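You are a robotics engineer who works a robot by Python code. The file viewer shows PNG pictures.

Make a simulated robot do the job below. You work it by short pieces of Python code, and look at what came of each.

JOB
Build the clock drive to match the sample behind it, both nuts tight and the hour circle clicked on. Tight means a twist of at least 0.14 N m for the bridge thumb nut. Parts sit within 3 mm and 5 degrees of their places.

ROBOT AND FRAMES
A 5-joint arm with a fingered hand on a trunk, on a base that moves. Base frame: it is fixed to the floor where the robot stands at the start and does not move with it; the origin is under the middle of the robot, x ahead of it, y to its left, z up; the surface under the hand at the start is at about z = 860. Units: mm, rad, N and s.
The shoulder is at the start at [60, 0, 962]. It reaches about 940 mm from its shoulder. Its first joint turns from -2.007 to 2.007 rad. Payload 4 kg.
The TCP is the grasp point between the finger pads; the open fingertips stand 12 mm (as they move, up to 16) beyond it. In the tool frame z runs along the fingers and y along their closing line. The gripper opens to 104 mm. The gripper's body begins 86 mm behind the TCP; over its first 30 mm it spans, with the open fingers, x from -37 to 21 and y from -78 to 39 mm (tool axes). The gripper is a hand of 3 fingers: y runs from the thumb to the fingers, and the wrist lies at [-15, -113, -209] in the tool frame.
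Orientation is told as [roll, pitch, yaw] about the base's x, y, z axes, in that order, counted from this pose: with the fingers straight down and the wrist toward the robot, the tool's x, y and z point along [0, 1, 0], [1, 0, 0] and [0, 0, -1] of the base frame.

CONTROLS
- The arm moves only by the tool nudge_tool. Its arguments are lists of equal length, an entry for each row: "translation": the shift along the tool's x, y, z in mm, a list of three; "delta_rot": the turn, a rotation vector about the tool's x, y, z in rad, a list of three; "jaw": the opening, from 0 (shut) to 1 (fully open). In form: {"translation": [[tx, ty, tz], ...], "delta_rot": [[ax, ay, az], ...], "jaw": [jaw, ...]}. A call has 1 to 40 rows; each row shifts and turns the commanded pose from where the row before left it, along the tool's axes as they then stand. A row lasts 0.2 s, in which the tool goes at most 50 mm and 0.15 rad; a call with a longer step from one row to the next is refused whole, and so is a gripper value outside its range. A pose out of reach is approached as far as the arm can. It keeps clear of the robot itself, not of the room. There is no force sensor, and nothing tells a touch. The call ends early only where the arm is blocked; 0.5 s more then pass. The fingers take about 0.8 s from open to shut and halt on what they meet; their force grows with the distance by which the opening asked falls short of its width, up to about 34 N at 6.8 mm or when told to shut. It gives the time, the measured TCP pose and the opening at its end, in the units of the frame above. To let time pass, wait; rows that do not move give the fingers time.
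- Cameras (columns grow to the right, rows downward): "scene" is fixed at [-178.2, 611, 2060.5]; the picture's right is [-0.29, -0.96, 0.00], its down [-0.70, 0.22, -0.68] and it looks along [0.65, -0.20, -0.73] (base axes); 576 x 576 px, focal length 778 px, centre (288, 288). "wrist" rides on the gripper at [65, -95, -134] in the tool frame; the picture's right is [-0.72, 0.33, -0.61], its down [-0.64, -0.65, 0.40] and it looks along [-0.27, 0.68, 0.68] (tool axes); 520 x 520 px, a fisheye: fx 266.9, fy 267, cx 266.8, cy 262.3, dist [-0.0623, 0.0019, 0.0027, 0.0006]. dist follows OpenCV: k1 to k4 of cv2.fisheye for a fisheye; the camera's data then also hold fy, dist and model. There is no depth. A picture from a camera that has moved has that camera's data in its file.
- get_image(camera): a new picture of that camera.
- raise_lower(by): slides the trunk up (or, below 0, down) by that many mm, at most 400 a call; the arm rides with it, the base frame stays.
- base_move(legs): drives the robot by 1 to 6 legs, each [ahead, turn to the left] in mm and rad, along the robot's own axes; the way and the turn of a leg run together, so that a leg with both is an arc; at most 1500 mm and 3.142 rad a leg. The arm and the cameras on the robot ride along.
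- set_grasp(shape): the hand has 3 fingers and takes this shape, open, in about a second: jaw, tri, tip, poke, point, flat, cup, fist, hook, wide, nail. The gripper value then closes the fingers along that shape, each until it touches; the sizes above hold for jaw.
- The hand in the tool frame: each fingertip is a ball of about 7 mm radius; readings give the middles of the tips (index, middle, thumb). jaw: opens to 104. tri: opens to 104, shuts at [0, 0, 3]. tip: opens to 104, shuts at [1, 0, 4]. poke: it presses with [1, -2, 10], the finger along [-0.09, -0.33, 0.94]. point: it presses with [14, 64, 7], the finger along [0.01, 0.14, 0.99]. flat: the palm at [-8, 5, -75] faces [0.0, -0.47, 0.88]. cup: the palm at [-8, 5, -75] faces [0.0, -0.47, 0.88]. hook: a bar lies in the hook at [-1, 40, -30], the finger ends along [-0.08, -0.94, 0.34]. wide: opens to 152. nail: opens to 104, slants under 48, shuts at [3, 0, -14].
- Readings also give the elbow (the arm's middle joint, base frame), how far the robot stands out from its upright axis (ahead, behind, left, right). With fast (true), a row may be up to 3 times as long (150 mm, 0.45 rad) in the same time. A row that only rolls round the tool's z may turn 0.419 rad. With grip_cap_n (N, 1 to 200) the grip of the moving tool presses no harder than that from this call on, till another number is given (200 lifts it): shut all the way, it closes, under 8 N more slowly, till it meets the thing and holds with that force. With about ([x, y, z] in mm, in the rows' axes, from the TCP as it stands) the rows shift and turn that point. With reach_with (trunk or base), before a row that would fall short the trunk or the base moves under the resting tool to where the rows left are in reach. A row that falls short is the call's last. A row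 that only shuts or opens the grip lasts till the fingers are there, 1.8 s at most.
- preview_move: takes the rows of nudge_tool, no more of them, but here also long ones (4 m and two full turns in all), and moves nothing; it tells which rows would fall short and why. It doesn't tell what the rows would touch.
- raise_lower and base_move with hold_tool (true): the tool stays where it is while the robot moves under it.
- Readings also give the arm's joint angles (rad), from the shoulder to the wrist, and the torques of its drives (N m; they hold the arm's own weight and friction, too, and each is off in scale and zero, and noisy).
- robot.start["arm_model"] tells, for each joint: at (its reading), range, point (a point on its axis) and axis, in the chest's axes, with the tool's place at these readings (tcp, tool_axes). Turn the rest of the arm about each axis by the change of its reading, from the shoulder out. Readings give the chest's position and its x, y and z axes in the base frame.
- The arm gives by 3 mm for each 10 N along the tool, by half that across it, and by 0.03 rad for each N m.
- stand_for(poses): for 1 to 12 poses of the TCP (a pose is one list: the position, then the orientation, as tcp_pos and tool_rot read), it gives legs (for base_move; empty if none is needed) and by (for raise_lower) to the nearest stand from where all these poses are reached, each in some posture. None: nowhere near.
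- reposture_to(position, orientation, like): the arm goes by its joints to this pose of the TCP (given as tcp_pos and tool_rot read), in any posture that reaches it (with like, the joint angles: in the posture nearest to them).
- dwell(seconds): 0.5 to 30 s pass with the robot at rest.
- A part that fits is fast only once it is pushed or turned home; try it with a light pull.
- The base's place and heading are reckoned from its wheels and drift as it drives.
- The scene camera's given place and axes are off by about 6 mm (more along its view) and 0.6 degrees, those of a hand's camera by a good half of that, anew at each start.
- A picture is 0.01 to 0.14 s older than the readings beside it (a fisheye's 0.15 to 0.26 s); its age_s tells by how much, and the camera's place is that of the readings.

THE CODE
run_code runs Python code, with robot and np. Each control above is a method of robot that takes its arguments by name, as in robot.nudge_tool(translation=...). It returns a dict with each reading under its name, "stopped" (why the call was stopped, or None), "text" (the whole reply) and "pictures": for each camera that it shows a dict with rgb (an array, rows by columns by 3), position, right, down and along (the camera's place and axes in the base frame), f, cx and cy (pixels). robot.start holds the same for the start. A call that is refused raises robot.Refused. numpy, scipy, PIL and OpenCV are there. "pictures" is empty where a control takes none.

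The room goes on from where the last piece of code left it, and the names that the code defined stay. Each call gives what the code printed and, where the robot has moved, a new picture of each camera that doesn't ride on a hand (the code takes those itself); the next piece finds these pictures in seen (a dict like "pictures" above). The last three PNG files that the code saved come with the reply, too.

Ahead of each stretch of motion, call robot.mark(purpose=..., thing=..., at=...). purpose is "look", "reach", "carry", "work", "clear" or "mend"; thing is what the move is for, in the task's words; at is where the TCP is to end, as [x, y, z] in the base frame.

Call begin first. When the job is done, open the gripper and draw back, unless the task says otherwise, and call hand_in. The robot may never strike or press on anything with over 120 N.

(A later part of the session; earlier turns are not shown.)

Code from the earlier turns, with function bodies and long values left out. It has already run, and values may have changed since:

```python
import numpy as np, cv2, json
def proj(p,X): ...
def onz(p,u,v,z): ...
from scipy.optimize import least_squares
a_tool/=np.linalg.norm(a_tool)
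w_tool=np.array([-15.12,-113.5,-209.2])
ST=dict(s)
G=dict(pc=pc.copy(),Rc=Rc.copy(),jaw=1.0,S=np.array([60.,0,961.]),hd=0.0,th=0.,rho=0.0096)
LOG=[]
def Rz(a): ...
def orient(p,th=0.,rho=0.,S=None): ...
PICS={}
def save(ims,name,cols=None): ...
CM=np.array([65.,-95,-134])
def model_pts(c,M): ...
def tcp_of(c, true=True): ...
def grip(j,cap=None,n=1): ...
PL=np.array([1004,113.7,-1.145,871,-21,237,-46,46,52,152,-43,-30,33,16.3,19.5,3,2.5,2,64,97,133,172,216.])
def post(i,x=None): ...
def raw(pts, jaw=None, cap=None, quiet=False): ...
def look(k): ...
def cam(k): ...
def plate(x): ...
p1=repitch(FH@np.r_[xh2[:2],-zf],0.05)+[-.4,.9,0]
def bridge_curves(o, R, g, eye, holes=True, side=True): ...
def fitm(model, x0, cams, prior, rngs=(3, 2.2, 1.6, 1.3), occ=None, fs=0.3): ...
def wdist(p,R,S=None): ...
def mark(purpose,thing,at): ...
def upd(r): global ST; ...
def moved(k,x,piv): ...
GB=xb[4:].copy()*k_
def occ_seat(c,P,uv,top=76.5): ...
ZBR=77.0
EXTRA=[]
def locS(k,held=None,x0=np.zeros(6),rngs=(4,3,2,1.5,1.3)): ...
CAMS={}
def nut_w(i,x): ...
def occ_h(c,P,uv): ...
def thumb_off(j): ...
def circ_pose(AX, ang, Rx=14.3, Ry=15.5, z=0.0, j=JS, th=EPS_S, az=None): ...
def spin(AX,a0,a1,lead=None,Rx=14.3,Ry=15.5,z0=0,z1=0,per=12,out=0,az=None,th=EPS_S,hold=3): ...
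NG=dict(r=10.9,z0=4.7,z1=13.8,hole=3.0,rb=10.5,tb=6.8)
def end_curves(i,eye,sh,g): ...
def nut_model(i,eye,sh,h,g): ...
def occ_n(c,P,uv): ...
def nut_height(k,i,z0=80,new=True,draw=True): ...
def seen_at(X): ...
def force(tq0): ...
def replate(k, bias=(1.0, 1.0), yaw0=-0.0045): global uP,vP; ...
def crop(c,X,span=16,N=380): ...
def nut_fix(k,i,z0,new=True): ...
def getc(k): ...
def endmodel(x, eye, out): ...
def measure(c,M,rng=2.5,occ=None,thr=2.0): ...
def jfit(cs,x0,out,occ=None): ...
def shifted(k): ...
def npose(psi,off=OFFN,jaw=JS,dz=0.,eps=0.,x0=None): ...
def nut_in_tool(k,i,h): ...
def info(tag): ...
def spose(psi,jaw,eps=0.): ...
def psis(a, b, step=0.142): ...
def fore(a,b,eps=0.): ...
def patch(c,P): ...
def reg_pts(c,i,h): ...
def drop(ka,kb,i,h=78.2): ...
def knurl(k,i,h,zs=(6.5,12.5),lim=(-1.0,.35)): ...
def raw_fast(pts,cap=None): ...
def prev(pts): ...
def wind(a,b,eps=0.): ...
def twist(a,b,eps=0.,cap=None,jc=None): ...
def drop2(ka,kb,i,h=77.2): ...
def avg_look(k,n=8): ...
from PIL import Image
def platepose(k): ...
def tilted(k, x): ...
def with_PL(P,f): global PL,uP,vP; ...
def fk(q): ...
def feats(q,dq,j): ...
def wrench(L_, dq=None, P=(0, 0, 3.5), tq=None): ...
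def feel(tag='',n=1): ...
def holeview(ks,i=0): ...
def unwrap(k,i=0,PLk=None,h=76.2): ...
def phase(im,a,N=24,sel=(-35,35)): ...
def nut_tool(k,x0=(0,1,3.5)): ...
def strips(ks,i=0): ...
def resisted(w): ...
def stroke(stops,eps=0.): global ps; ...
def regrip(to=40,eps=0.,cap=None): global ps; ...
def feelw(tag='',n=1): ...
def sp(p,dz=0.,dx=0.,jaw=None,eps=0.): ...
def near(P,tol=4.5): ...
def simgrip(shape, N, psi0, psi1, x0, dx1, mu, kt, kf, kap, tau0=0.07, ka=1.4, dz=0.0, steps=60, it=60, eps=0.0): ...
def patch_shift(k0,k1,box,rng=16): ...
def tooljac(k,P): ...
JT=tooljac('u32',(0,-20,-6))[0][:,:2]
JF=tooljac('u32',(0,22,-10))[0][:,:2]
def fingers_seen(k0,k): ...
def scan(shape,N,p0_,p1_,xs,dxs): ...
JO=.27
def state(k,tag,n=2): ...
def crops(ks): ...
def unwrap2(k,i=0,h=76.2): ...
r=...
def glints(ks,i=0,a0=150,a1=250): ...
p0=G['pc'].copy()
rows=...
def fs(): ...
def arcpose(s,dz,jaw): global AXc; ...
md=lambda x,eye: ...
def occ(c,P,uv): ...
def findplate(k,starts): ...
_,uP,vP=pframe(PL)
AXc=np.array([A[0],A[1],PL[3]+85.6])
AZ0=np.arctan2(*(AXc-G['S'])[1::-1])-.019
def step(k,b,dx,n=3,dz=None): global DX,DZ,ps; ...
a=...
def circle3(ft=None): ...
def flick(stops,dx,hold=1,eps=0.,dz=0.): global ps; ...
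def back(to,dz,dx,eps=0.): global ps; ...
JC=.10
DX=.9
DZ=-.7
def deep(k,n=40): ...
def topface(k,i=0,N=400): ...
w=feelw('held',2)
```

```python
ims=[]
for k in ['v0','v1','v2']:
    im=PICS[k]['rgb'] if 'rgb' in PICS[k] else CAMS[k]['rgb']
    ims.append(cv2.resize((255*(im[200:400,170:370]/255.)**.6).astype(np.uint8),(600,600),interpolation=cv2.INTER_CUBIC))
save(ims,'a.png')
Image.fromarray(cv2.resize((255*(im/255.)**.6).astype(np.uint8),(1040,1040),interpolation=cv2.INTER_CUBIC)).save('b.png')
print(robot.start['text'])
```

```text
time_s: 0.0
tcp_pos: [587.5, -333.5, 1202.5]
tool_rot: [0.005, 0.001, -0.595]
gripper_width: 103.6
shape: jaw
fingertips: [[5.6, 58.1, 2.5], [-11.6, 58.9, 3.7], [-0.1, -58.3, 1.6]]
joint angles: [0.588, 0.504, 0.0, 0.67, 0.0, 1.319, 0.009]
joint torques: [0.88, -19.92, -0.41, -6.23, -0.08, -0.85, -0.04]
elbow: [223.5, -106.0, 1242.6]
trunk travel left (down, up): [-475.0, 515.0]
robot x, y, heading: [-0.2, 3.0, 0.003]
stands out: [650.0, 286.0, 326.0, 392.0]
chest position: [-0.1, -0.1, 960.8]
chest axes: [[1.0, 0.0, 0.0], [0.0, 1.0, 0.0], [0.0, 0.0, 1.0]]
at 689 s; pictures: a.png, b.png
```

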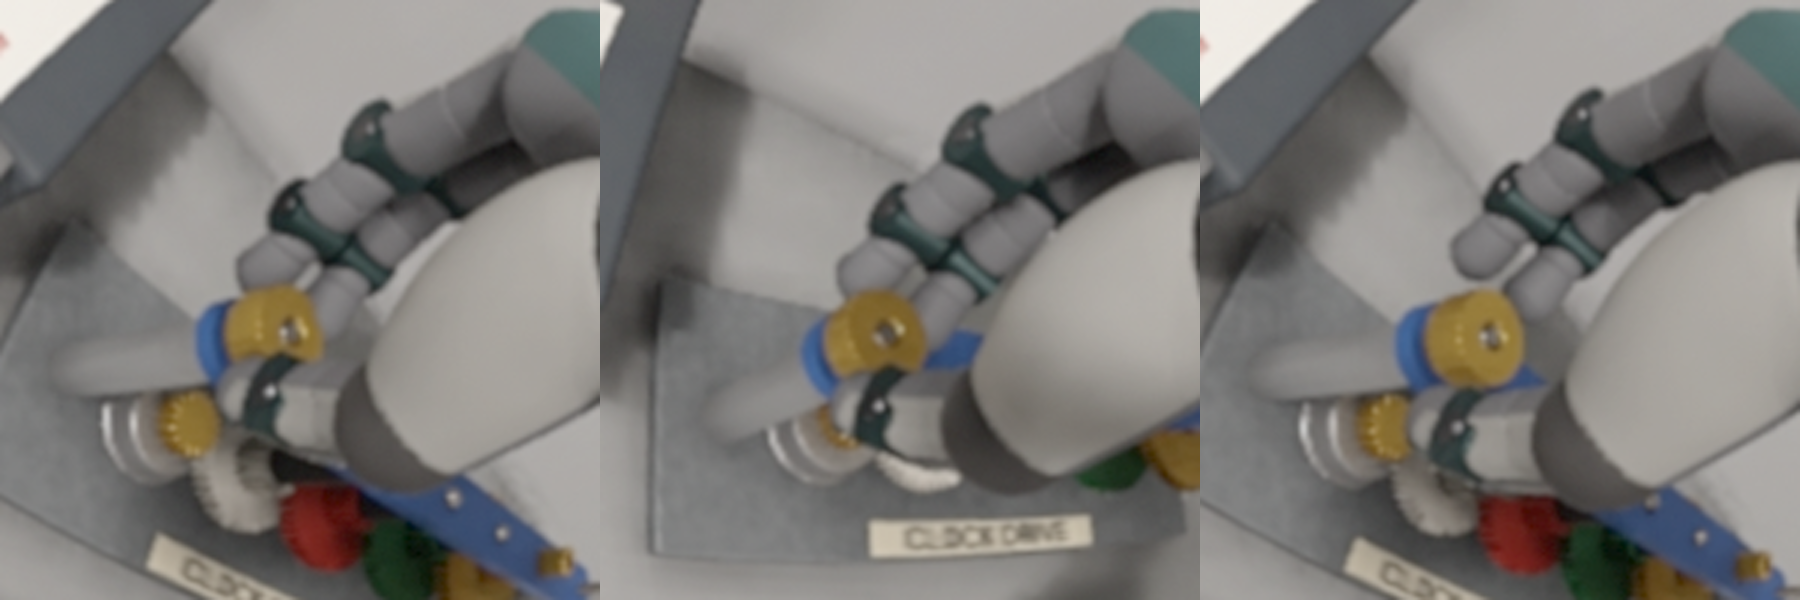

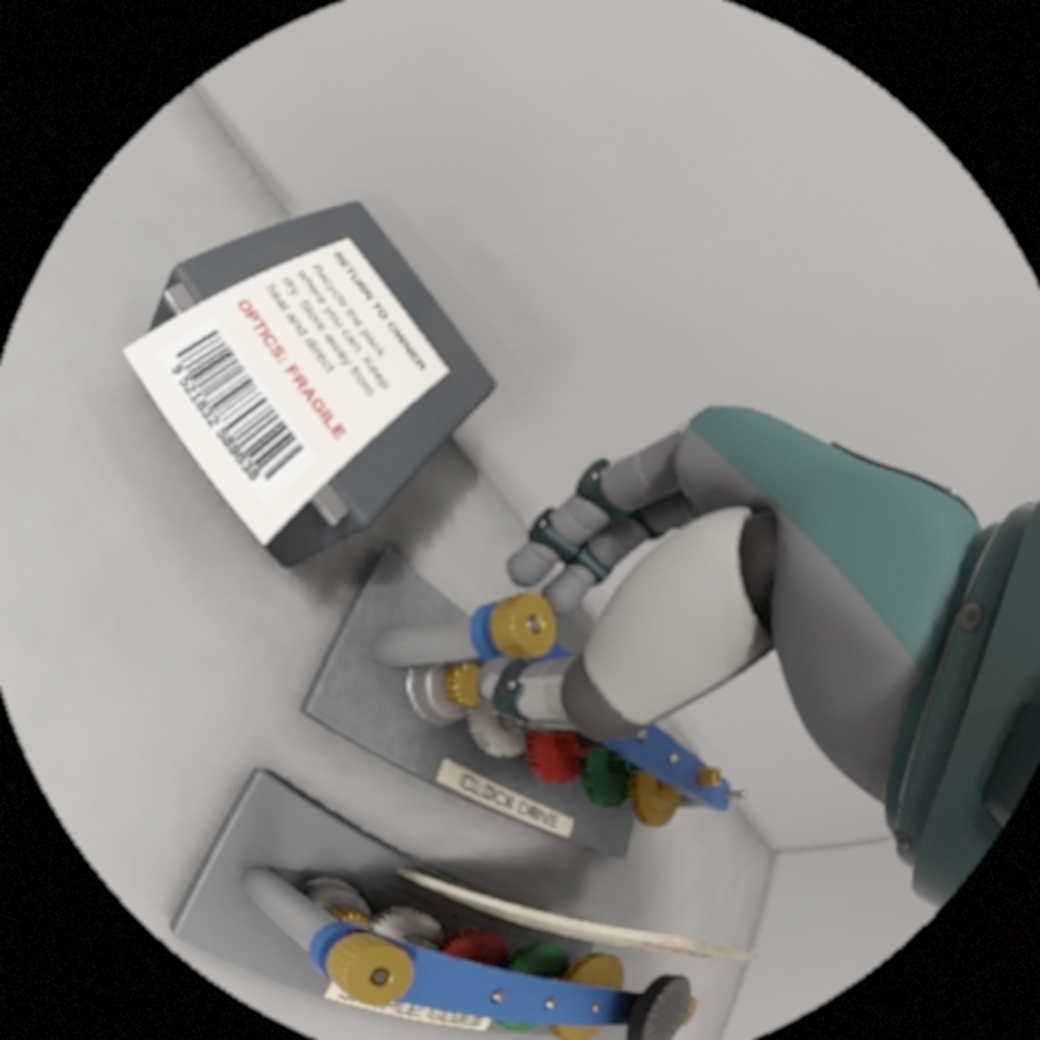

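```python
print(JT,JF,a_tool,w_tool)
print([(k,round(v.get('t',v.get('time_s',0)) or 0,1)) for k,v in list(PICS.items())[-45:]])
print(PICS['v1'].keys())
def seen_shift(ka,k):
    a,sa=patch_shift(ka,k,(250,324,272,346));b,sb=patch_shift(ka,k,(262,266,284,286),9);m_,sm=patch_shift(ka,k,(286,280,306,300),9);nn,sn=patch_shift(ka,k,(260,308,274,322),9)
    print(ka,k,'thumb',np.linalg.solve(JT,a).round(1),'index',np.linalg.solve(JF,b).round(1),'middle',np.linalg.solve(JF,m_).round(1),'hole px',nn,'scores',round(sa,2),round(sb,2),round(sm,2),round(sn,2))
seen_shift('v0','v1')
ims=[]
for k in ['v0','v1']:
    im=PICS[k]['rgb']
    ims.append(cv2.resize((255*(im[255:365,220:330]/255.)**.6).astype(np.uint8),(880,880),interpolation=cv2.INTER_CUBIC))
save(ims,'a.png')
```

```text
[[-1.21  0.57]
 [-0.89 -1.32]] [[-1.02  0.42]
 [-0.9  -1.04]] [0.  0.6 0.8] [ -15.12 -113.5  -209.2 ]
[('u20', 0), ('u21', 0), ('v112', 0), ('v96', 0), ('v80', 0), ('u22', 0), ('u23', 0), ('u24', 0), ('u25', 0), ('u26', 0), ('u27', 0), ('u29', 0), ('u30', 0), ('u31', 0), ('u32', 0), ('u33', 0), ('u34', 0), ('u35', 0), ('u36', 0), ('u37', 0), ('u38', 0), ('u39', 0), ('u40', 0), ('u41', 0), ('u42', 0), ('u43', 0), ('u44', 0), ('u45', 0), ('u46', 0), ('u47', 0), ('u48', 0), ('u49', 0), ('u50', 0), ('u51', 0), ('u52', 0), ('u53', 0), ('u54', 0), ('u55', 0), ('u56', 0), ('u57', 0), ('u58', 0), ('u59', 0), ('u60', 0), ('u61', 0), ('u62', 0)]
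dict_keys(['position', 'right', 'down', 'along', 'f', 'cx', 'cy', 'fy', 'dist', 'model', 'age_s', 'rgb', 'f32', 'st', 'pc', 'Rc', 'raw'])
v0 v1 thumb [-3.3 -1. ] index [-0.7 -1.1] middle [-5.3 -0.3] hole px [1.25 4.5 ] scores 0.95 0.99 0.78 0.73
at 689 s; pictures: a.png
```

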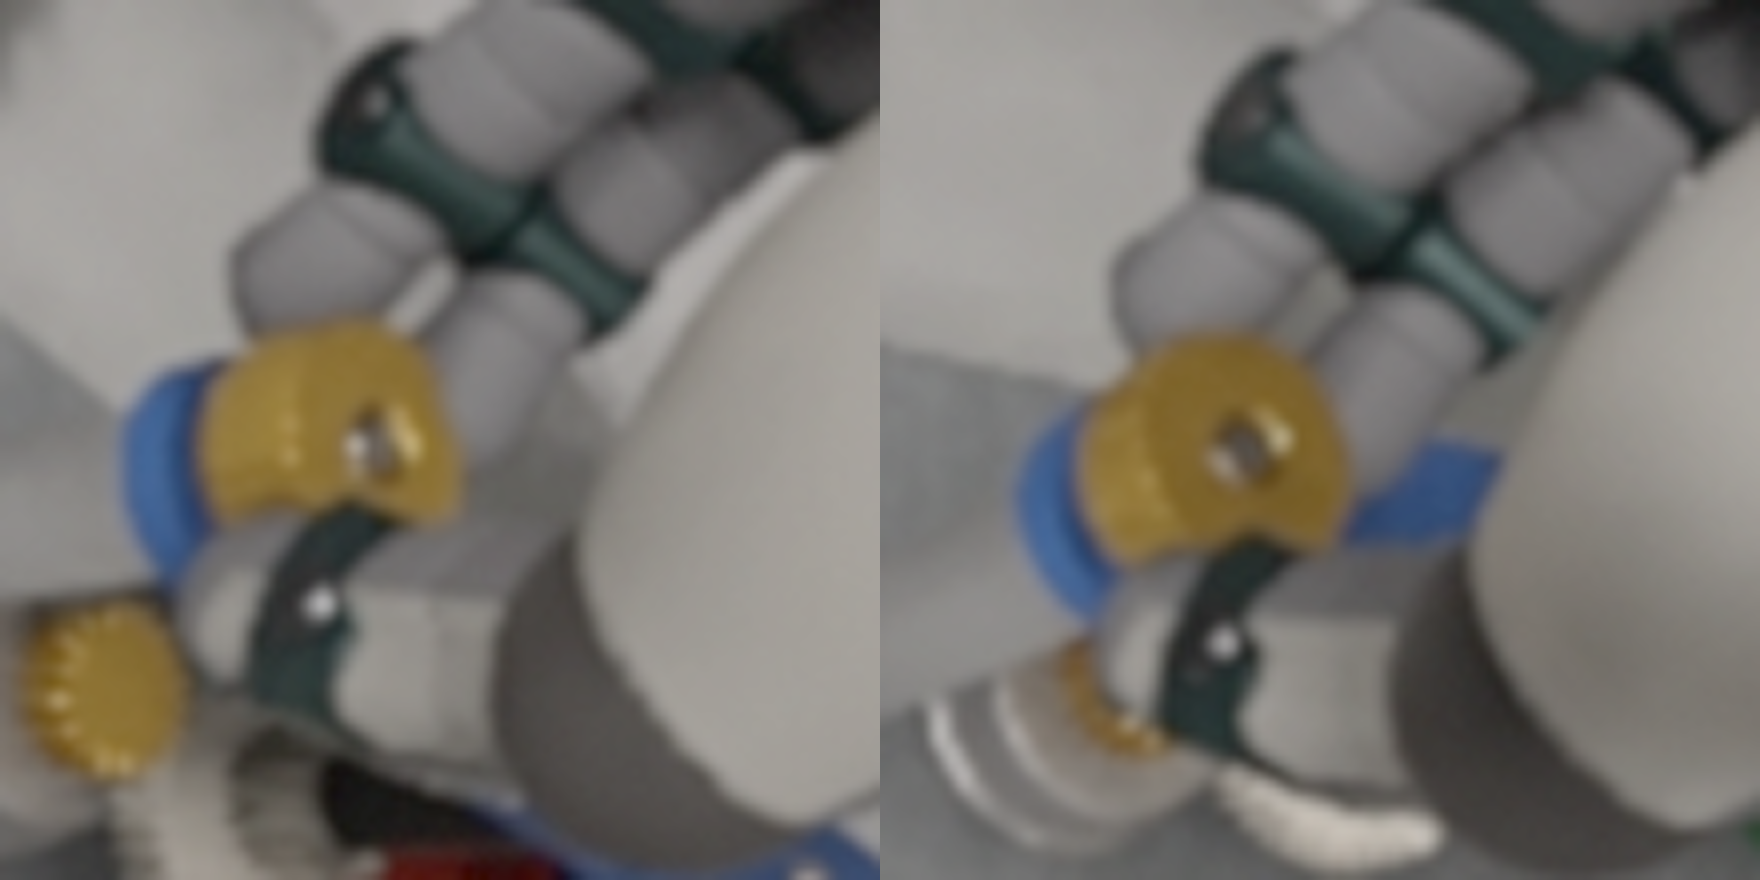

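```python
FD=np.array([-.09,-.33,.94]);FD/=np.linalg.norm(FD);BALL=np.array([1,-2,10.])-7*FD
def poke_pose(P,d,off=None):
    # TCP pose with the poke finger along d and its ball at P
    off=BALL if off is None else off
    def pose(x):
        p=np.array(P,float)
        for i in range(4): R=orient(p,x[0],x[1]);p=np.array(P)-R@off
        return p,R
    x=least_squares(lambda x:pose(x)[1]@FD-d,(0.1,0.1),xtol=1e-12).x;p,R=pose(x);return [*p,x[0],x[1]]
eR=np.array([np.cos(AZ0),np.sin(AZ0),0]);eL=np.array([-eR[1],eR[0],0]);eZ=np.array([0,0,1.])
gam=np.radians(11);dF=-eZ*np.cos(gam)-eR*np.sin(gam)
ZT=PL[3]+76.6+13.8
Pb=np.r_[AXc[:2],ZT+7]-eL*8+eR*2.5
r=poke_pose(Pb+[0,0,12],dF);print(np.round(r,3),G['pc'],G['th'],G['rho'],wdist(np.array(r[:3]),r[3],r[4]) if wdist.__code__.co_argcount>=3 else '')
p0=np.array([*G['pc'],G['th'],G['rho']]);p1=np.array(r)
mark('reach','bridge thumb nut',Pb)
rows=[p0+[0,0,6,0,0],p0+[0,0,14,0,0]]
a=p0+[0,0,14,0,0]
for s in (.25,.55,.85,1): 
    q=a+(p1-a)*s;q[2]=a[2]+(p1[2]-a[2])*min(1,s*1.6);rows.append(q)
print(np.round(rows,2))
raw([list(x)+[JO] for x in rows])
upd(robot.set_grasp(shape='poke'));G['jaw']=1.
print(ST['fingertips'],ST['gripper_width'])
look('p0');locS('p0');print(nut_in_tool('p0',0,76.4))
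Image.fromarray(cv2.resize((255*(PICS['p0']['rgb']/255.)**.6).astype(np.uint8),(1040,1040),interpolation=cv2.INTER_CUBIC)).save('b.png')
```

```text
Traceback (most recent call last):
  File "code316", line 14, in <module>
    r=poke_pose(Pb+[0,0,12],dF);print(np.round(r,3),G['pc'],G['th'],G['rho'],wdist(np.array(r[:3]),r[3],r[4]) if wdist.__code__.co_argcount>=3 else '')
                                                                             ~~~~~^^^^^^^^^^^^^^^^^^^^^^^^^^^
  File "code164", line 10, in wdist
    def wdist(p,R,S=None): return np.linalg.norm(p+R@w_tool-(G['S'] if S is None else S))
                                                   ~^~~~~~~
ValueError: matmul: Input operand 0 does not have enough dimensions (has 0, gufunc core with signature (n?,k),(k,m?)->(n?,m?) requires 1)
at 689 s; pictures: none, as the robot has not moved
```

```python
r=poke_pose(Pb+[0,0,12],dF);print(np.round(r,3),G['pc'],G['th'],G['rho'],wdist(np.array(r[:3]),orient(np.array(r[:3]),r[3],r[4])))
p0=np.array([*G['pc'],G['th'],G['rho']]);p1=np.array(r)
mark('reach','bridge thumb nut',Pb)
rows=[p0+[0,0,6,0,0],p0+[0,0,14,0,0]]
a=p0+[0,0,14,0,0]
for s in (.2,.47,.75,1): 
    q=a+(p1-a)*s;q[2]=a[2]+(p1[2]-a[2])*min(1,s*1.6);rows.append(q)
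print(np.round(rows,2))
raw([list(x)+[JO] for x in rows])
upd(robot.set_grasp(shape='poke'));G['jaw']=1.
print(ST['fingertips'],ST['gripper_width'])
look('p0');locS('p0');print(nut_in_tool('p0',0,76.4))
Image.fromarray(cv2.resize((255*(PICS['p0']['rgb']/255.)**.6).astype(np.uint8),(1040,1040),interpolation=cv2.INTER_CUBIC)).save('b.png')
```

```text
[996.25 110.69 986.43   0.15   0.1 ] [992.33 121.43 962.14] 0.0272603041310802 -0.3324378064460495 562.5567572350656
[[992.33 121.43 968.14   0.03  -0.33]
 [992.33 121.43 976.14   0.03  -0.33]
 [993.12 119.28 979.43   0.05  -0.25]
 [994.18 116.38 983.87   0.08  -0.13]
 [995.27 113.37 986.43   0.12  -0.01]
 [996.25 110.69 986.43   0.15   0.1 ]]
t 690.7 tcp [995.11, 109.24, 987.0] err [-1.1 -1.4  0.6] rot err [-0. -1. -3.] w 28.9 chest z 1135.2 tq [0.89, -22.63, -0.24, -6.05, -0.09, -0.99, -0.08]
[[0.8, 3.3, 4.3], [-9.3, -3.3, -45.2], [11.9, 1.0, -39.0]] 0.2
p0 plate fit [3.97 0.29 0.57] [ 1.17 -1.92  5.92] rms 0.47 207 true-cmd [ 2.47 -0.52 -0.85]
nut middle in tool [ 9.04 -8.24 26.01]
[ 9.04 -8.24 26.01]
at 692 s; pictures: scene, b.png
```

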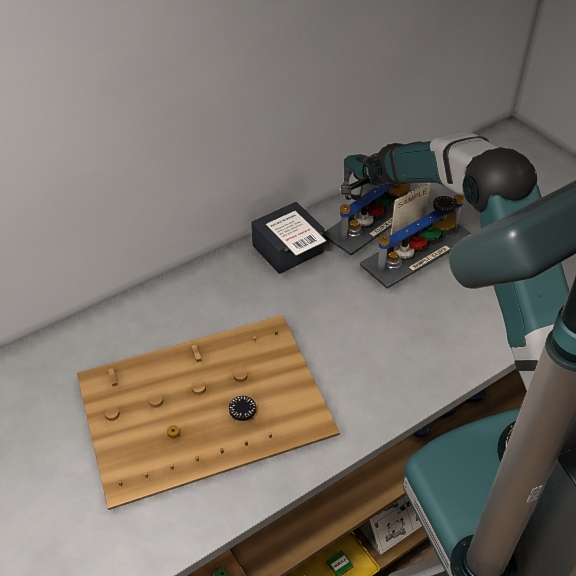

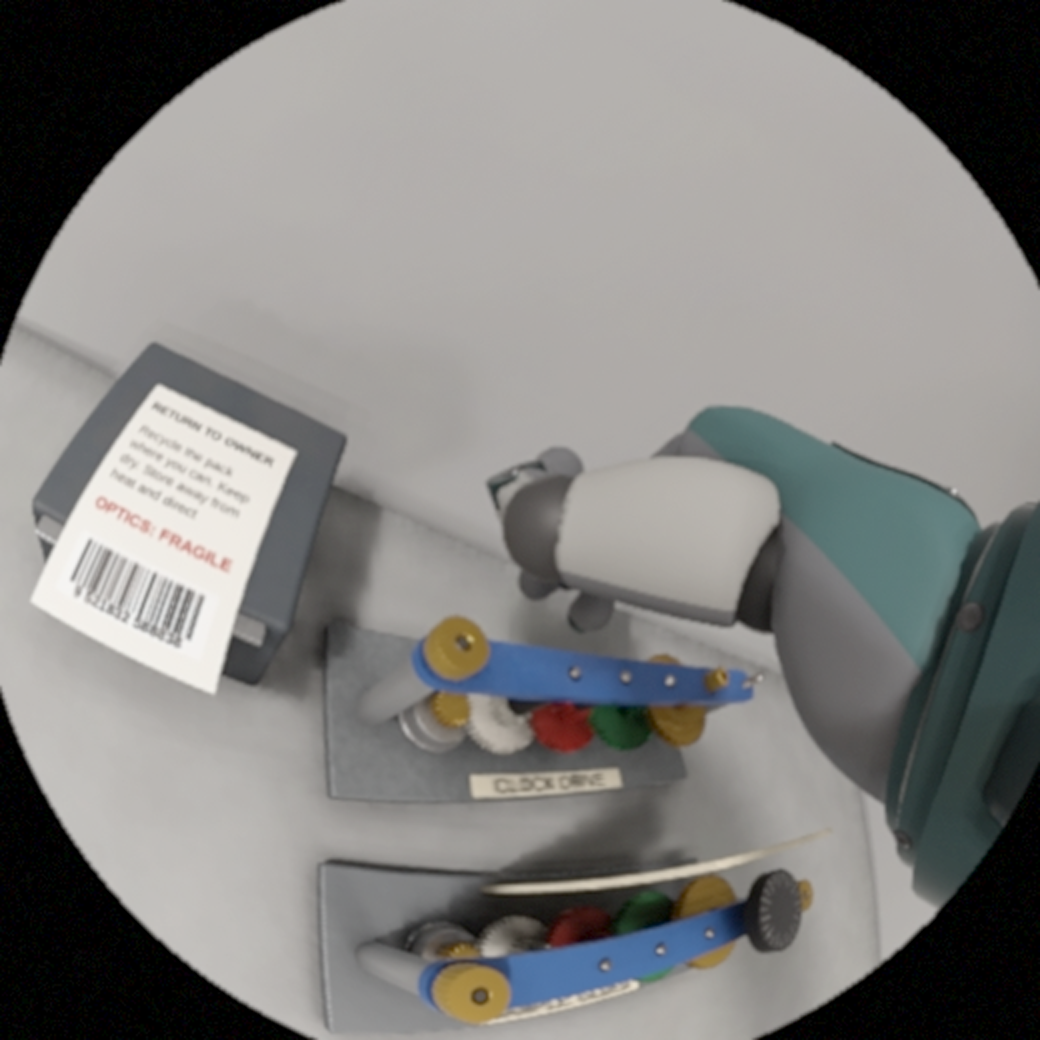

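```python
c=CAMS['p0'];tp,tR=tcp_of(c)
def ballcurve(c,C,r=7.):
    v=C-c['position'];v/=np.linalg.norm(v);a=np.cross(v,[0,0,1.]);a/=np.linalg.norm(a);b=np.cross(v,a);t=np.linspace(0,2*np.pi,40)
    return C+r*(np.outer(np.cos(t),a)+np.outer(np.sin(t),b))
def drawballs(k,balls,box=(235,255,325,345),S=10,extra=None):
    c=CAMS[k];tp,tR=tcp_of(c);x0,y0,x1,y1=box
    im=cv2.resize((255*(PICS[k]['rgb'][y0:y1,x0:x1]/255.)**.6).astype(np.uint8),None,fx=S,fy=S,interpolation=cv2.INTER_CUBIC)
    cols=[(255,0,0),(0,255,0),(0,255,255),(255,0,255)]
    for b,col in zip(balls,cols):
        uv=np.array(proj(c,ballcurve(c,tp+tR@np.array(b,float))))
        uv=uv if uv.shape[1]==2 else uv.T
        for u,v in uv[:,:2]: cv2.circle(im,(int((u-x0+.5)*S),int((v-y0+.5)*S)),2,col,-1)
    return im
save([drawballs('p0',[ST['fingertips'][0],BALL,ST['fingertips'][1]],box=(245,265,315,325),S=14)],'a.png')
```

```text
at 692 s; pictures: a.png
```

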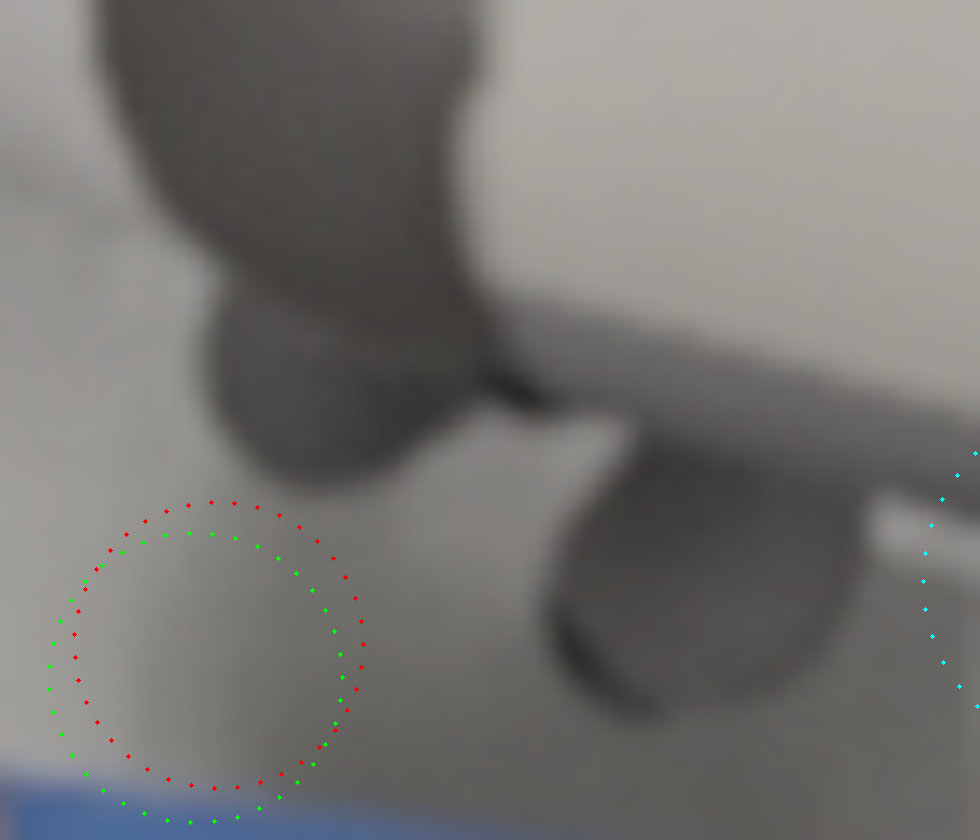

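```python
raw([G['pc']]*2,quiet=True);print(ST['fingertips'],ST['gripper_width'],ST['time_s'],G['jaw'])
look('p1');locS('p1');e=nut_in_tool('p1',0,76.4)
save([drawballs('p1',[ST['fingertips'][0],BALL,ST['fingertips'][1],ST['fingertips'][2]],box=(215,215,355,345),S=7)],'a.png')
```

```text
[[1.8, 0.9, 3.0], [-8.5, -4.2, -47.2], [6.3, -3.5, -41.1]] 0.2 692.8 1.0
p1 plate fit [ 0.18  2.13 -6.25] [ -0.94 -11.85 -15.2 ] rms 0.49 186 true-cmd [ 1.29  0.12 -4.68]
nut middle in tool [ 8.4  -7.18 27.82]
at 693 s; pictures: scene, a.png
```

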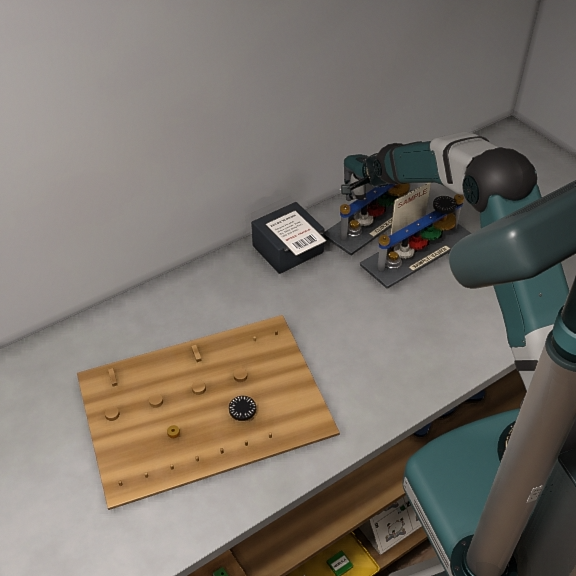

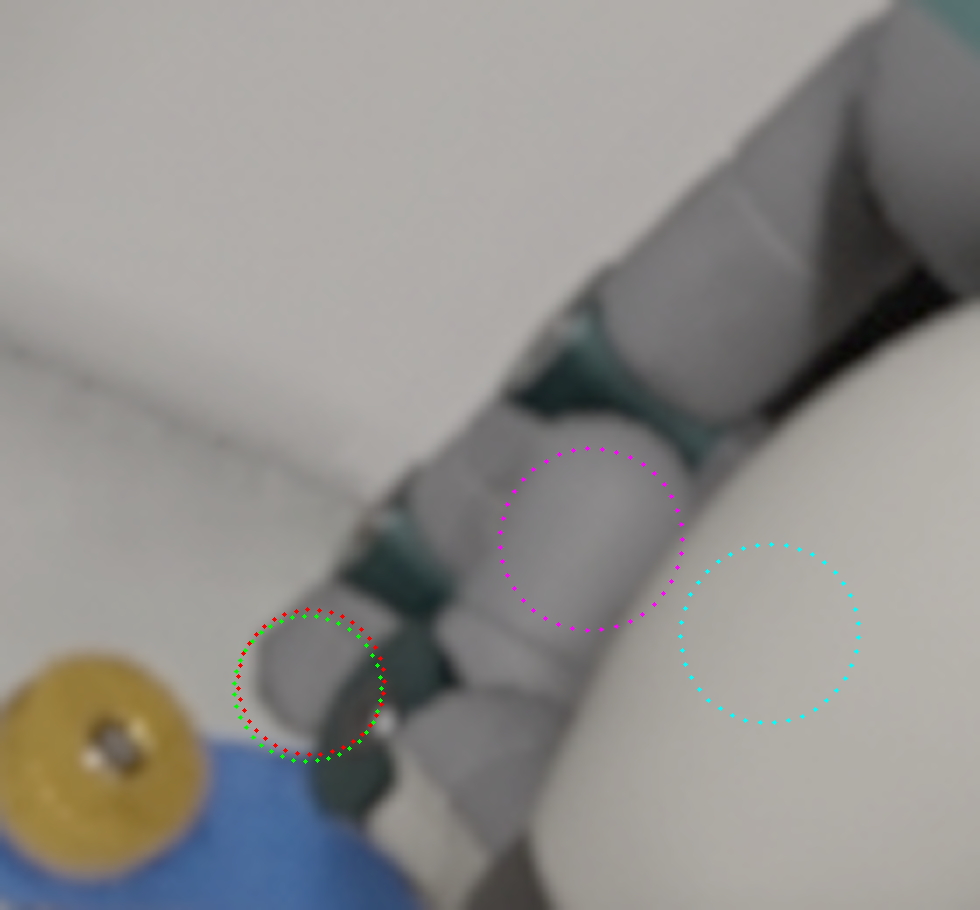

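```python
tp,tR=tcp_of(CAMS['p0']);Bt=np.array([1.6,.6,3.2]);rel=tR@(Bt-np.array([9.04,-8.24,26.01]));EB=np.array([eR,eL,eZ]);print('ball from nut middle',EB@rel)
want=np.array([2.5,-8.,4.6+6.7]);PT=G['pc']+EB.T@(want-EB@rel);print('touch pose',PT,G['pc'])
def Fw(L_=None):
    L_=L_ or ST;f,m,fw,sd=wrench(L_,P=Bt);Rc=np.array(L_['chest axes']).T
    return EB@(Rc@fw),m
def pr(tag):
    f,m=Fw();d=EB@(G['pc']-PT);a=EB@(np.array(ST['tcp_pos'])-PT)
    print(tag,'t %.1f'%ST['time_s'],'cmd',d.round(1),'tcp',a.round(1),'F(out,left,up)',f.round(1),'M %.2f'%m,'tip',ST['fingertips'][0],'rot',np.round(ST['tool_rot'],3));return f
def goP(d,n=2,hold=1):
    a=G['pc'].copy();b=PT+EB.T@np.array(d,float)
    raw([a+(b-a)*(i+1)/n for i in range(n)]+[b]*hold,quiet=True);return pr('')
pr('free')
mark('work','bridge thumb nut',PT)
goP([0,0,1],3,1)
goP([-.4,0,-3],2,1)
look('p2')
save([drawballs('p2',[ST['fingertips'][0]],box=(215,255,325,355),S=9)],'a.png')
```

```text
ball from nut middle [ 4.68 -9.61 23.23]
touch pose [993.96 112.13 974.5 ] [996.25 110.69 986.43]
free t 692.8 cmd [ 2.2 -1.6 11.9] tcp [ 1.2 -2.2 10.2] F(out,left,up) [-0.4 -0.2  0.3] M -0.02 tip [1.8, 0.9, 3.0] rot [ 0.07 -0.15 -0.03]
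 t 693.7 cmd [0. 0. 1.] tcp [-3.  -0.5 -0.3] F(out,left,up) [ 0.4 -0.2 -0.5] M 0.01 tip [2.8, -1.0, 3.0] rot [ 0.07 -0.15 -0.03]
 t 694.8 cmd [-0.4 -0.  -3. ] tcp [-2.3  0.7 -2.2] F(out,left,up) [ 0.6 -0.2  3.2] M 0.01 tip [3.5, 0.4, 2.8] rot [ 0.07 -0.15 -0.03]
Traceback (most recent call last):
  File "code320", line 17, in <module>
    save([drawballs('p2',[ST['fingertips'][0]],box=(215,255,325,355),S=9)],'a.png')
          ~~~~~~~~~^^^^^^^^^^^^^^^^^^^^^^^^^^^^^^^^^^^^^^^^^^^^^^^^^^^^^^
  File "code318", line 7, in drawballs
    c=CAMS[k];tp,tR=tcp_of(c);x0,y0,x1,y1=box
      ~~~~^^^
KeyError: 'p2'
at 695 s; pictures: scene
```

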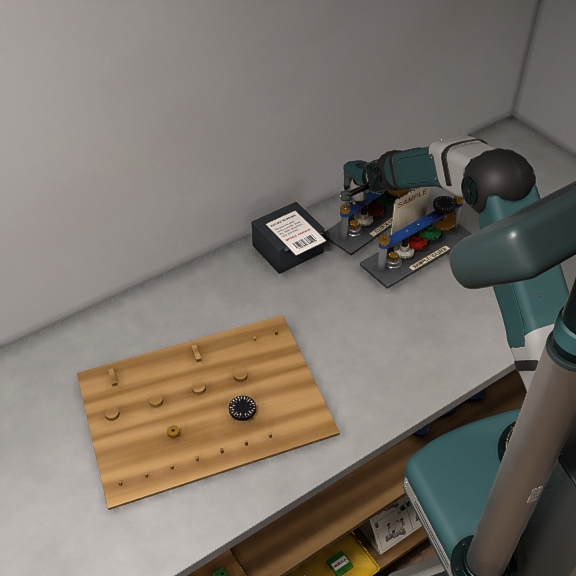

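```python
CAMS['p2']=cam('p2')
save([drawballs('p2',[ST['fingertips'][0]],box=(215,255,325,355),S=9)],'a.png')
Image.fromarray(cv2.resize((255*(PICS['p2']['rgb']/255.)**.6).astype(np.uint8),(1040,1040),interpolation=cv2.INTER_CUBIC)).save('b.png')
```

```text
at 695 s; pictures: a.png, b.png
```

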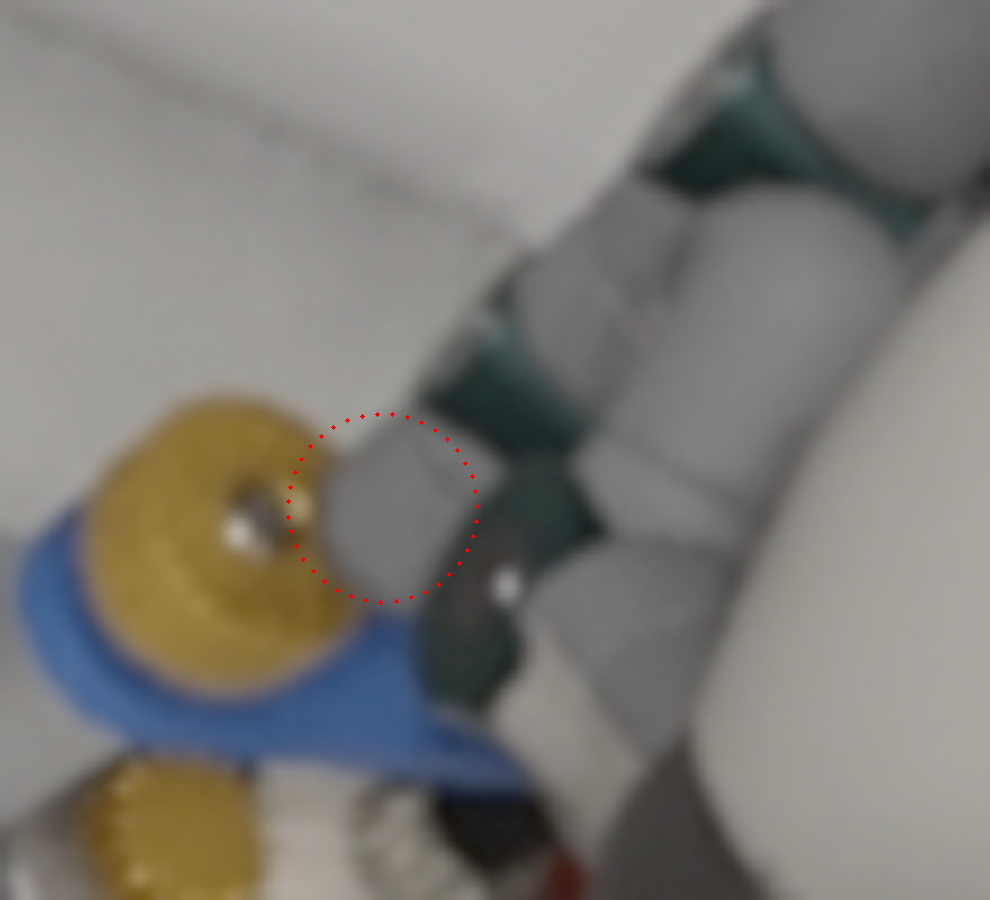

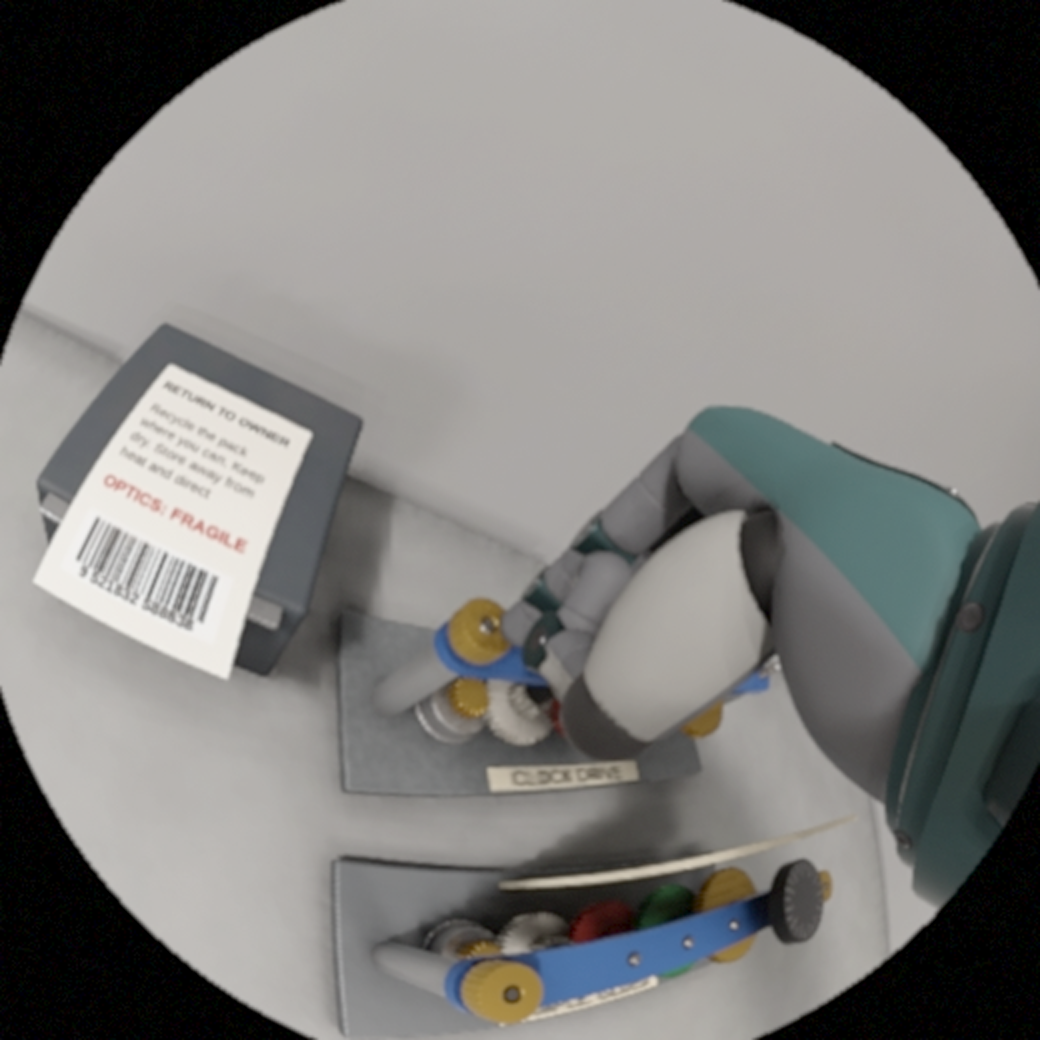

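```python
PK=np.zeros((520,520),np.uint8);cv2.fillPoly(PK,[np.array([(247,305),(272,268),(345,200),(420,222),(519,245),(519,440),(440,450),(384,349),(347,364),(305,386),(277,376),(272,347),(255,334),(247,320)],np.int32)],1)
def pkm(uv):
    u=np.clip(np.round(uv).astype(int),0,519);return PK[u[:,1],u[:,0]]>0
def locP(k,x0=np.zeros(6),rngs=(4,3,2,1.5,1.3)):
    piv=PICS[k]['pc'];M=plate(PL)+EXTRA
    occ=lambda c,P,uv:occ_seat(c,P,uv,ZBR)|pkm(uv)
    md=lambda x,eye:M+bridge_curves(post(0)+[0,0,ZBR]-uP*.4,Rz(PL[2]),GB,eye)
    x,sd,rms,n=fitm(md,x0,lambda x:[moved(k,x,piv)],[1.5,1.5,.002,1.2,.003,.003],occ=occ,rngs=rngs)
    c=moved(k,x,piv);CAMS[k]=c;print(k,'plate fit',x[[0,1,3]],x[[2,4,5]]*1e3,'rms %.2f'%rms,n,'true-cmd',tcp_of(c)[0]-piv);return x
def tipfit(k,u0=258.9,v0=312.3,r=8.9,fixr=True):
    im=cv2.GaussianBlur(PICS[k]['f32'].astype(np.float32),(0,0),.5)
    for it in range(4):
        E=[]
        for a in np.radians(np.linspace(100,235,22)):
            s=np.linspace(r-3,r+3,31);U=u0+s*np.cos(a);V=v0+s*np.sin(a)
            p=cv2.remap(im,U[None].astype(np.float32),V[None].astype(np.float32),cv2.INTER_LINEAR)[0];g=np.linalg.norm(np.gradient(p,axis=0),axis=1);j=g.argmax();E.append([U[j],V[j]])
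        E=np.array(E);x=least_squares(lambda x:np.r_[np.hypot(E[:,0]-x[0],E[:,1]-x[1])-x[2],(x[2]-8.9)*(30 if fixr else .01)],[u0,v0,r],loss='soft_l1',f_scale=.3).x;u0,v0,r=x
    return x
def contact(k,i=0,h=76.5,u=(258.9,312.3),loc=True):
    if loc: locP(k)
    c=CAMS[k];x,sd,rms,n=fitm(lambda x,eye:nut_model(i,eye,x[:2],h,NG),[0,0],[c],[1,1],occ=lambda c,P,uv:pkm(uv),rngs=(2.5,1.5,1.3))
    N=post(i)+[x[0],x[1],h+13.8];t=tipfit(k,*u);B=np.array(onz(c,t[0],t[1],N[2]+5.6)).ravel();e=EB@(B-N)
    tp,tR=tcp_of(c);print(k,'nut shift',x,'rms %.2f'%rms,'tip px',t.round(1),'contact (out,left)',e[:2].round(1),'ball in tool',(tR.T@(B-tp)).round(1))
    x0,y0=215,265;S=9;im=cv2.resize((255*(PICS[k]['rgb'][y0:y0+80,x0:x0+80]/255.)**.6).astype(np.uint8),None,fx=S,fy=S,interpolation=cv2.INTER_CUBIC)
    a=np.linspace(0,2*np.pi,50);D=lambda q,col:[cv2.circle(im,(int((u_-x0+.5)*S),int((v_-y0+.5)*S)),1,col,-1) for u_,v_ in q]
    D(np.c_[t[0]+t[2]*np.cos(a),t[1]+t[2]*np.sin(a)],(255,0,0));D(proj(c,N+10.8*np.c_[np.cos(a),np.sin(a),0*a]),(0,0,255));D(proj(c,np.r_[B[:2],N[2]]+.5*np.c_[np.cos(a),np.sin(a),0*a]),(0,255,0))
    return e,im,t
print(tipfit('p2',fixr=False),tipfit('p1',260.5,310.5,fixr=False))
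e,im,t=contact('p2');save([im],'a.png');glints(['v2','p2'],0,130,230)
```

```text
[262.23 311.51  11.31] [264.43 311.2   13.54]
p2 plate fit [-4.35  1.73 -4.88] [  1.05  -2.76 -31.36] rms 0.41 113 true-cmd [-1.73  0.96 -0.45]
p2 nut shift [0.15 0.01] rms 0.50 tip px [259.3 311.7   8.9] contact (out,left) [-2.3 -5.4] ball in tool [2.4 0.2 1.6]
at 695 s; pictures: a.png, b.png
```

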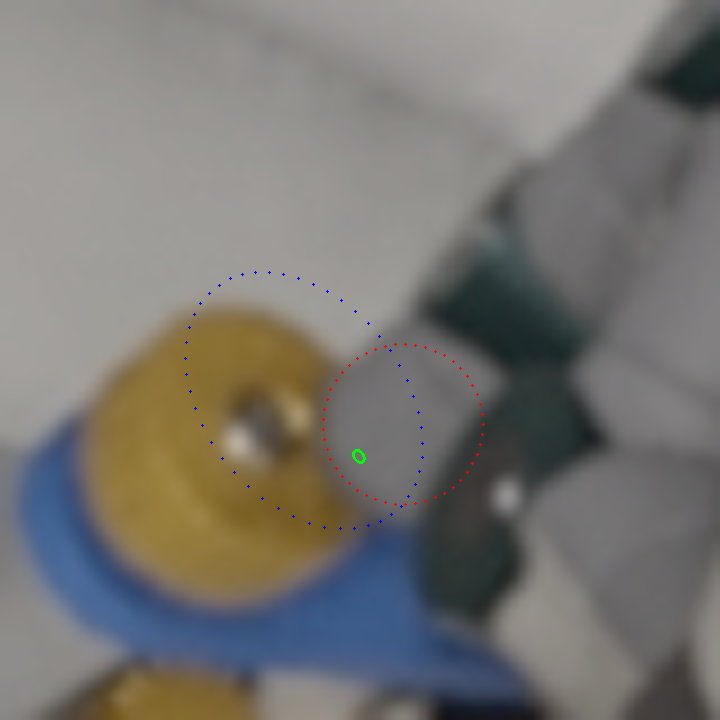

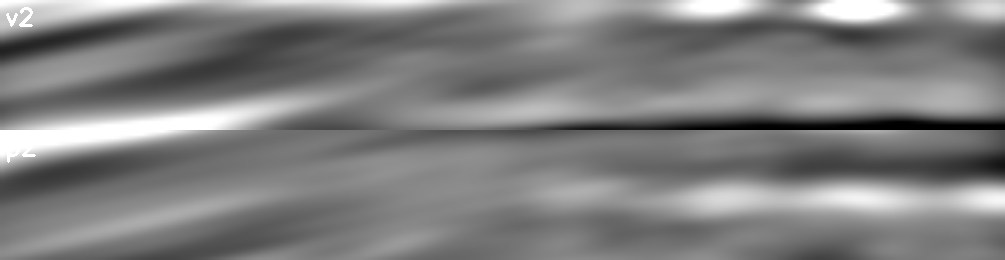

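```python
def overlay(k,c=None,S=3,box=(150,270,400,420)):
    c=c or cam(k);x0,y0,x1,y1=box;im=cv2.resize((255*(PICS[k]['rgb'][y0:y1,x0:x1]/255.)**.6).astype(np.uint8),None,fx=S,fy=S,interpolation=cv2.INTER_CUBIC)
    M=plate(PL)+EXTRA+bridge_curves(post(0)+[0,0,ZBR]-uP*.4,Rz(PL[2]),GB,c['position'])+nut_model(0,c['position'],[0,0],76.5,NG)
    for cu in model_pts(c,M):
        for u_,v_ in proj(c,cu): cv2.circle(im,(int((u_-x0+.5)*S),int((v_-y0+.5)*S)),1,(255,0,255),-1)
    return im
for k in ['p0','p1','p2']:
    p=PICS[k];print(k,'raw cam - cmd cam',(p['raw'][0]-(p['pc']+p['Rc']@CM)).round(1),'tcp from cam - cmd',(tcp_of(cam(k))[0]-p['pc']).round(1),'reading - cmd',(np.array(p['st']['tcp_pos'])-p['pc']).round(1),p['age_s'])
Image.fromarray(np.vstack([overlay(k,S=4) for k in ['p0','p1','p2']])).save('a.png')
```

```text
p0 raw cam - cmd cam [-1.8 -1.2 -2.1] tcp from cam - cmd [-0.8 -0.6 -0.9] reading - cmd [-1.1 -0.6 -1.7] 0.241
p1 raw cam - cmd cam [-1.7 -1.2 -2.1] tcp from cam - cmd [-0.7 -0.6 -0.9] reading - cmd [-1.  -0.6 -1.7] 0.223
p2 raw cam - cmd cam [-2.9 -0.7  1.1] tcp from cam - cmd [-1.2 -0.4  0.7] reading - cmd [-2.   0.6  0.8] 0.234
at 695 s; pictures: a.png
```

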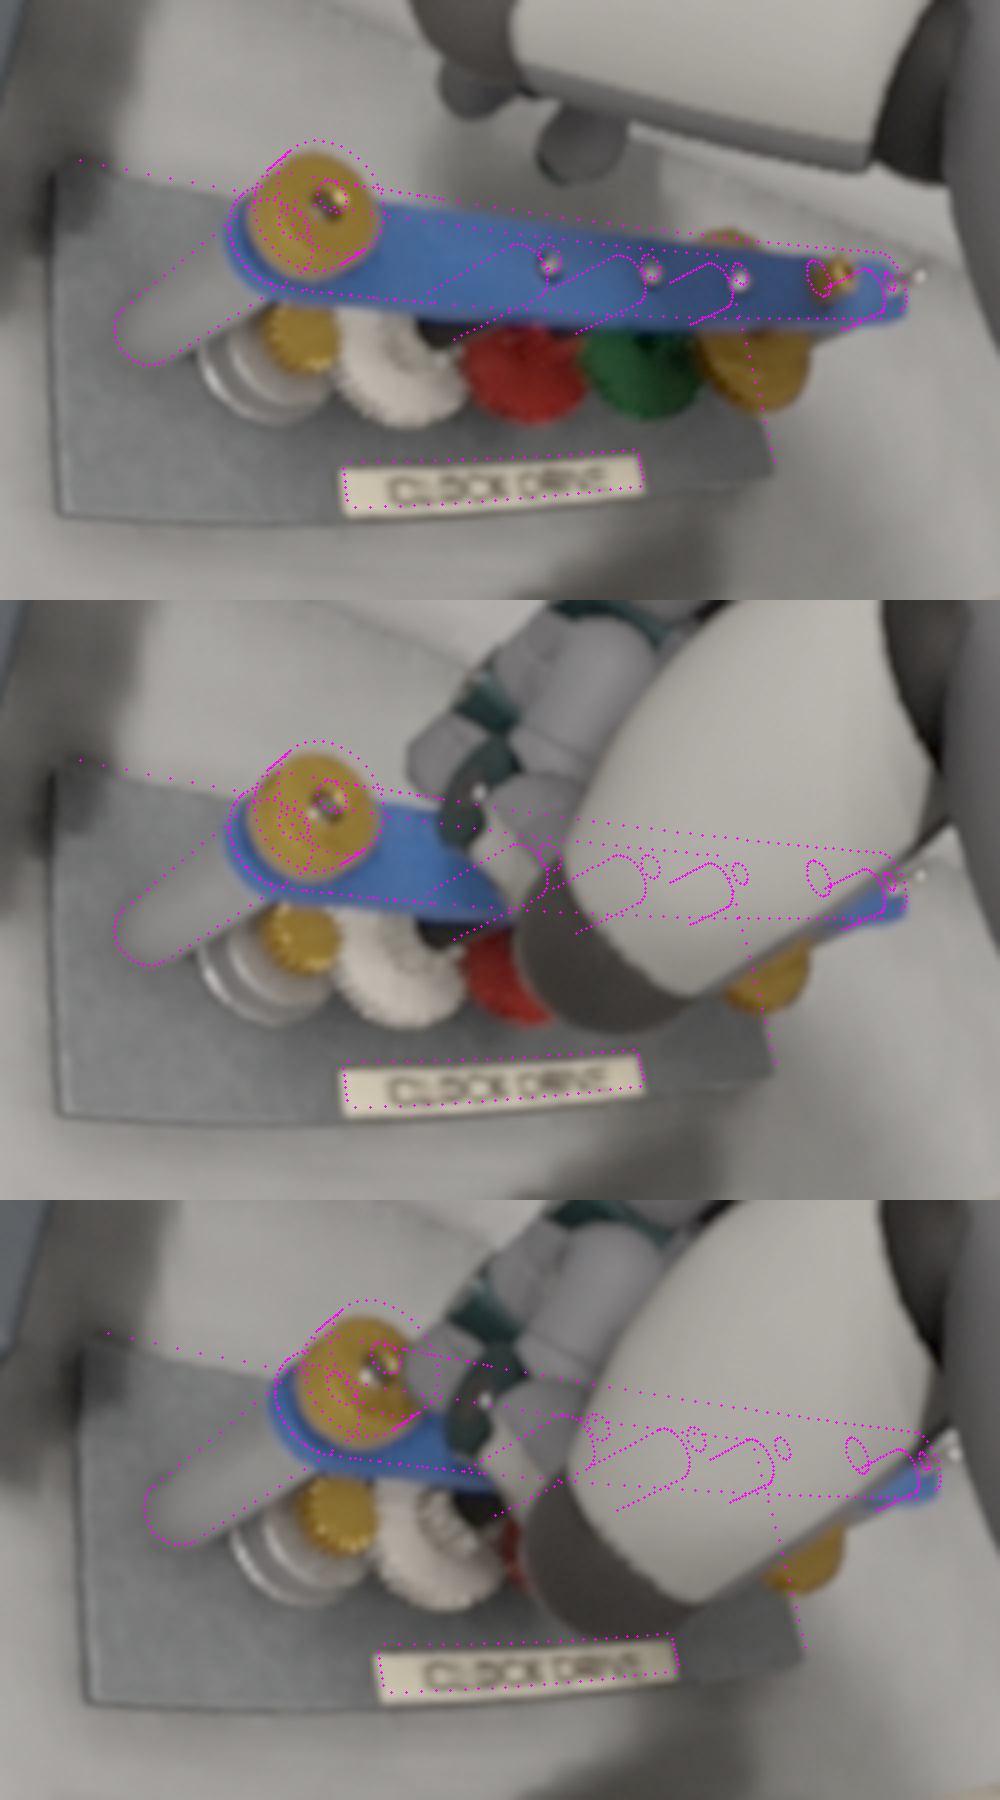

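```python
XP=np.array([3.97,.29,1.17e-3,.57,-1.92e-3,5.92e-3])
x=locP('p1',XP);x=locP('p2',XP)
e,im,t=contact('p2',loc=False);save([im,overlay('p2',CAMS['p2'],S=4)[:,:720].copy()[:600].repeat(1,0) if False else im],'a.png');glints(['v2','p1','p2'],0,170,270)
```

```text
p1 plate fit [4.72 0.42 0.15] [ 1.02 -3.25  7.43] rms 0.35 141 true-cmd [ 3.07 -0.55 -1.36]
p2 plate fit [3.69 0.41 1.2 ] [-0.33 -0.62  3.82] rms 0.34 125 true-cmd [ 2.07 -0.1   1.48]
p2 nut shift [0.16 0.21] rms 0.47 tip px [259.3 311.7   8.9] contact (out,left) [ 3.  -7.9] ball in tool [1.4 1.7 3.7]
at 695 s; pictures: a.png, b.png
```

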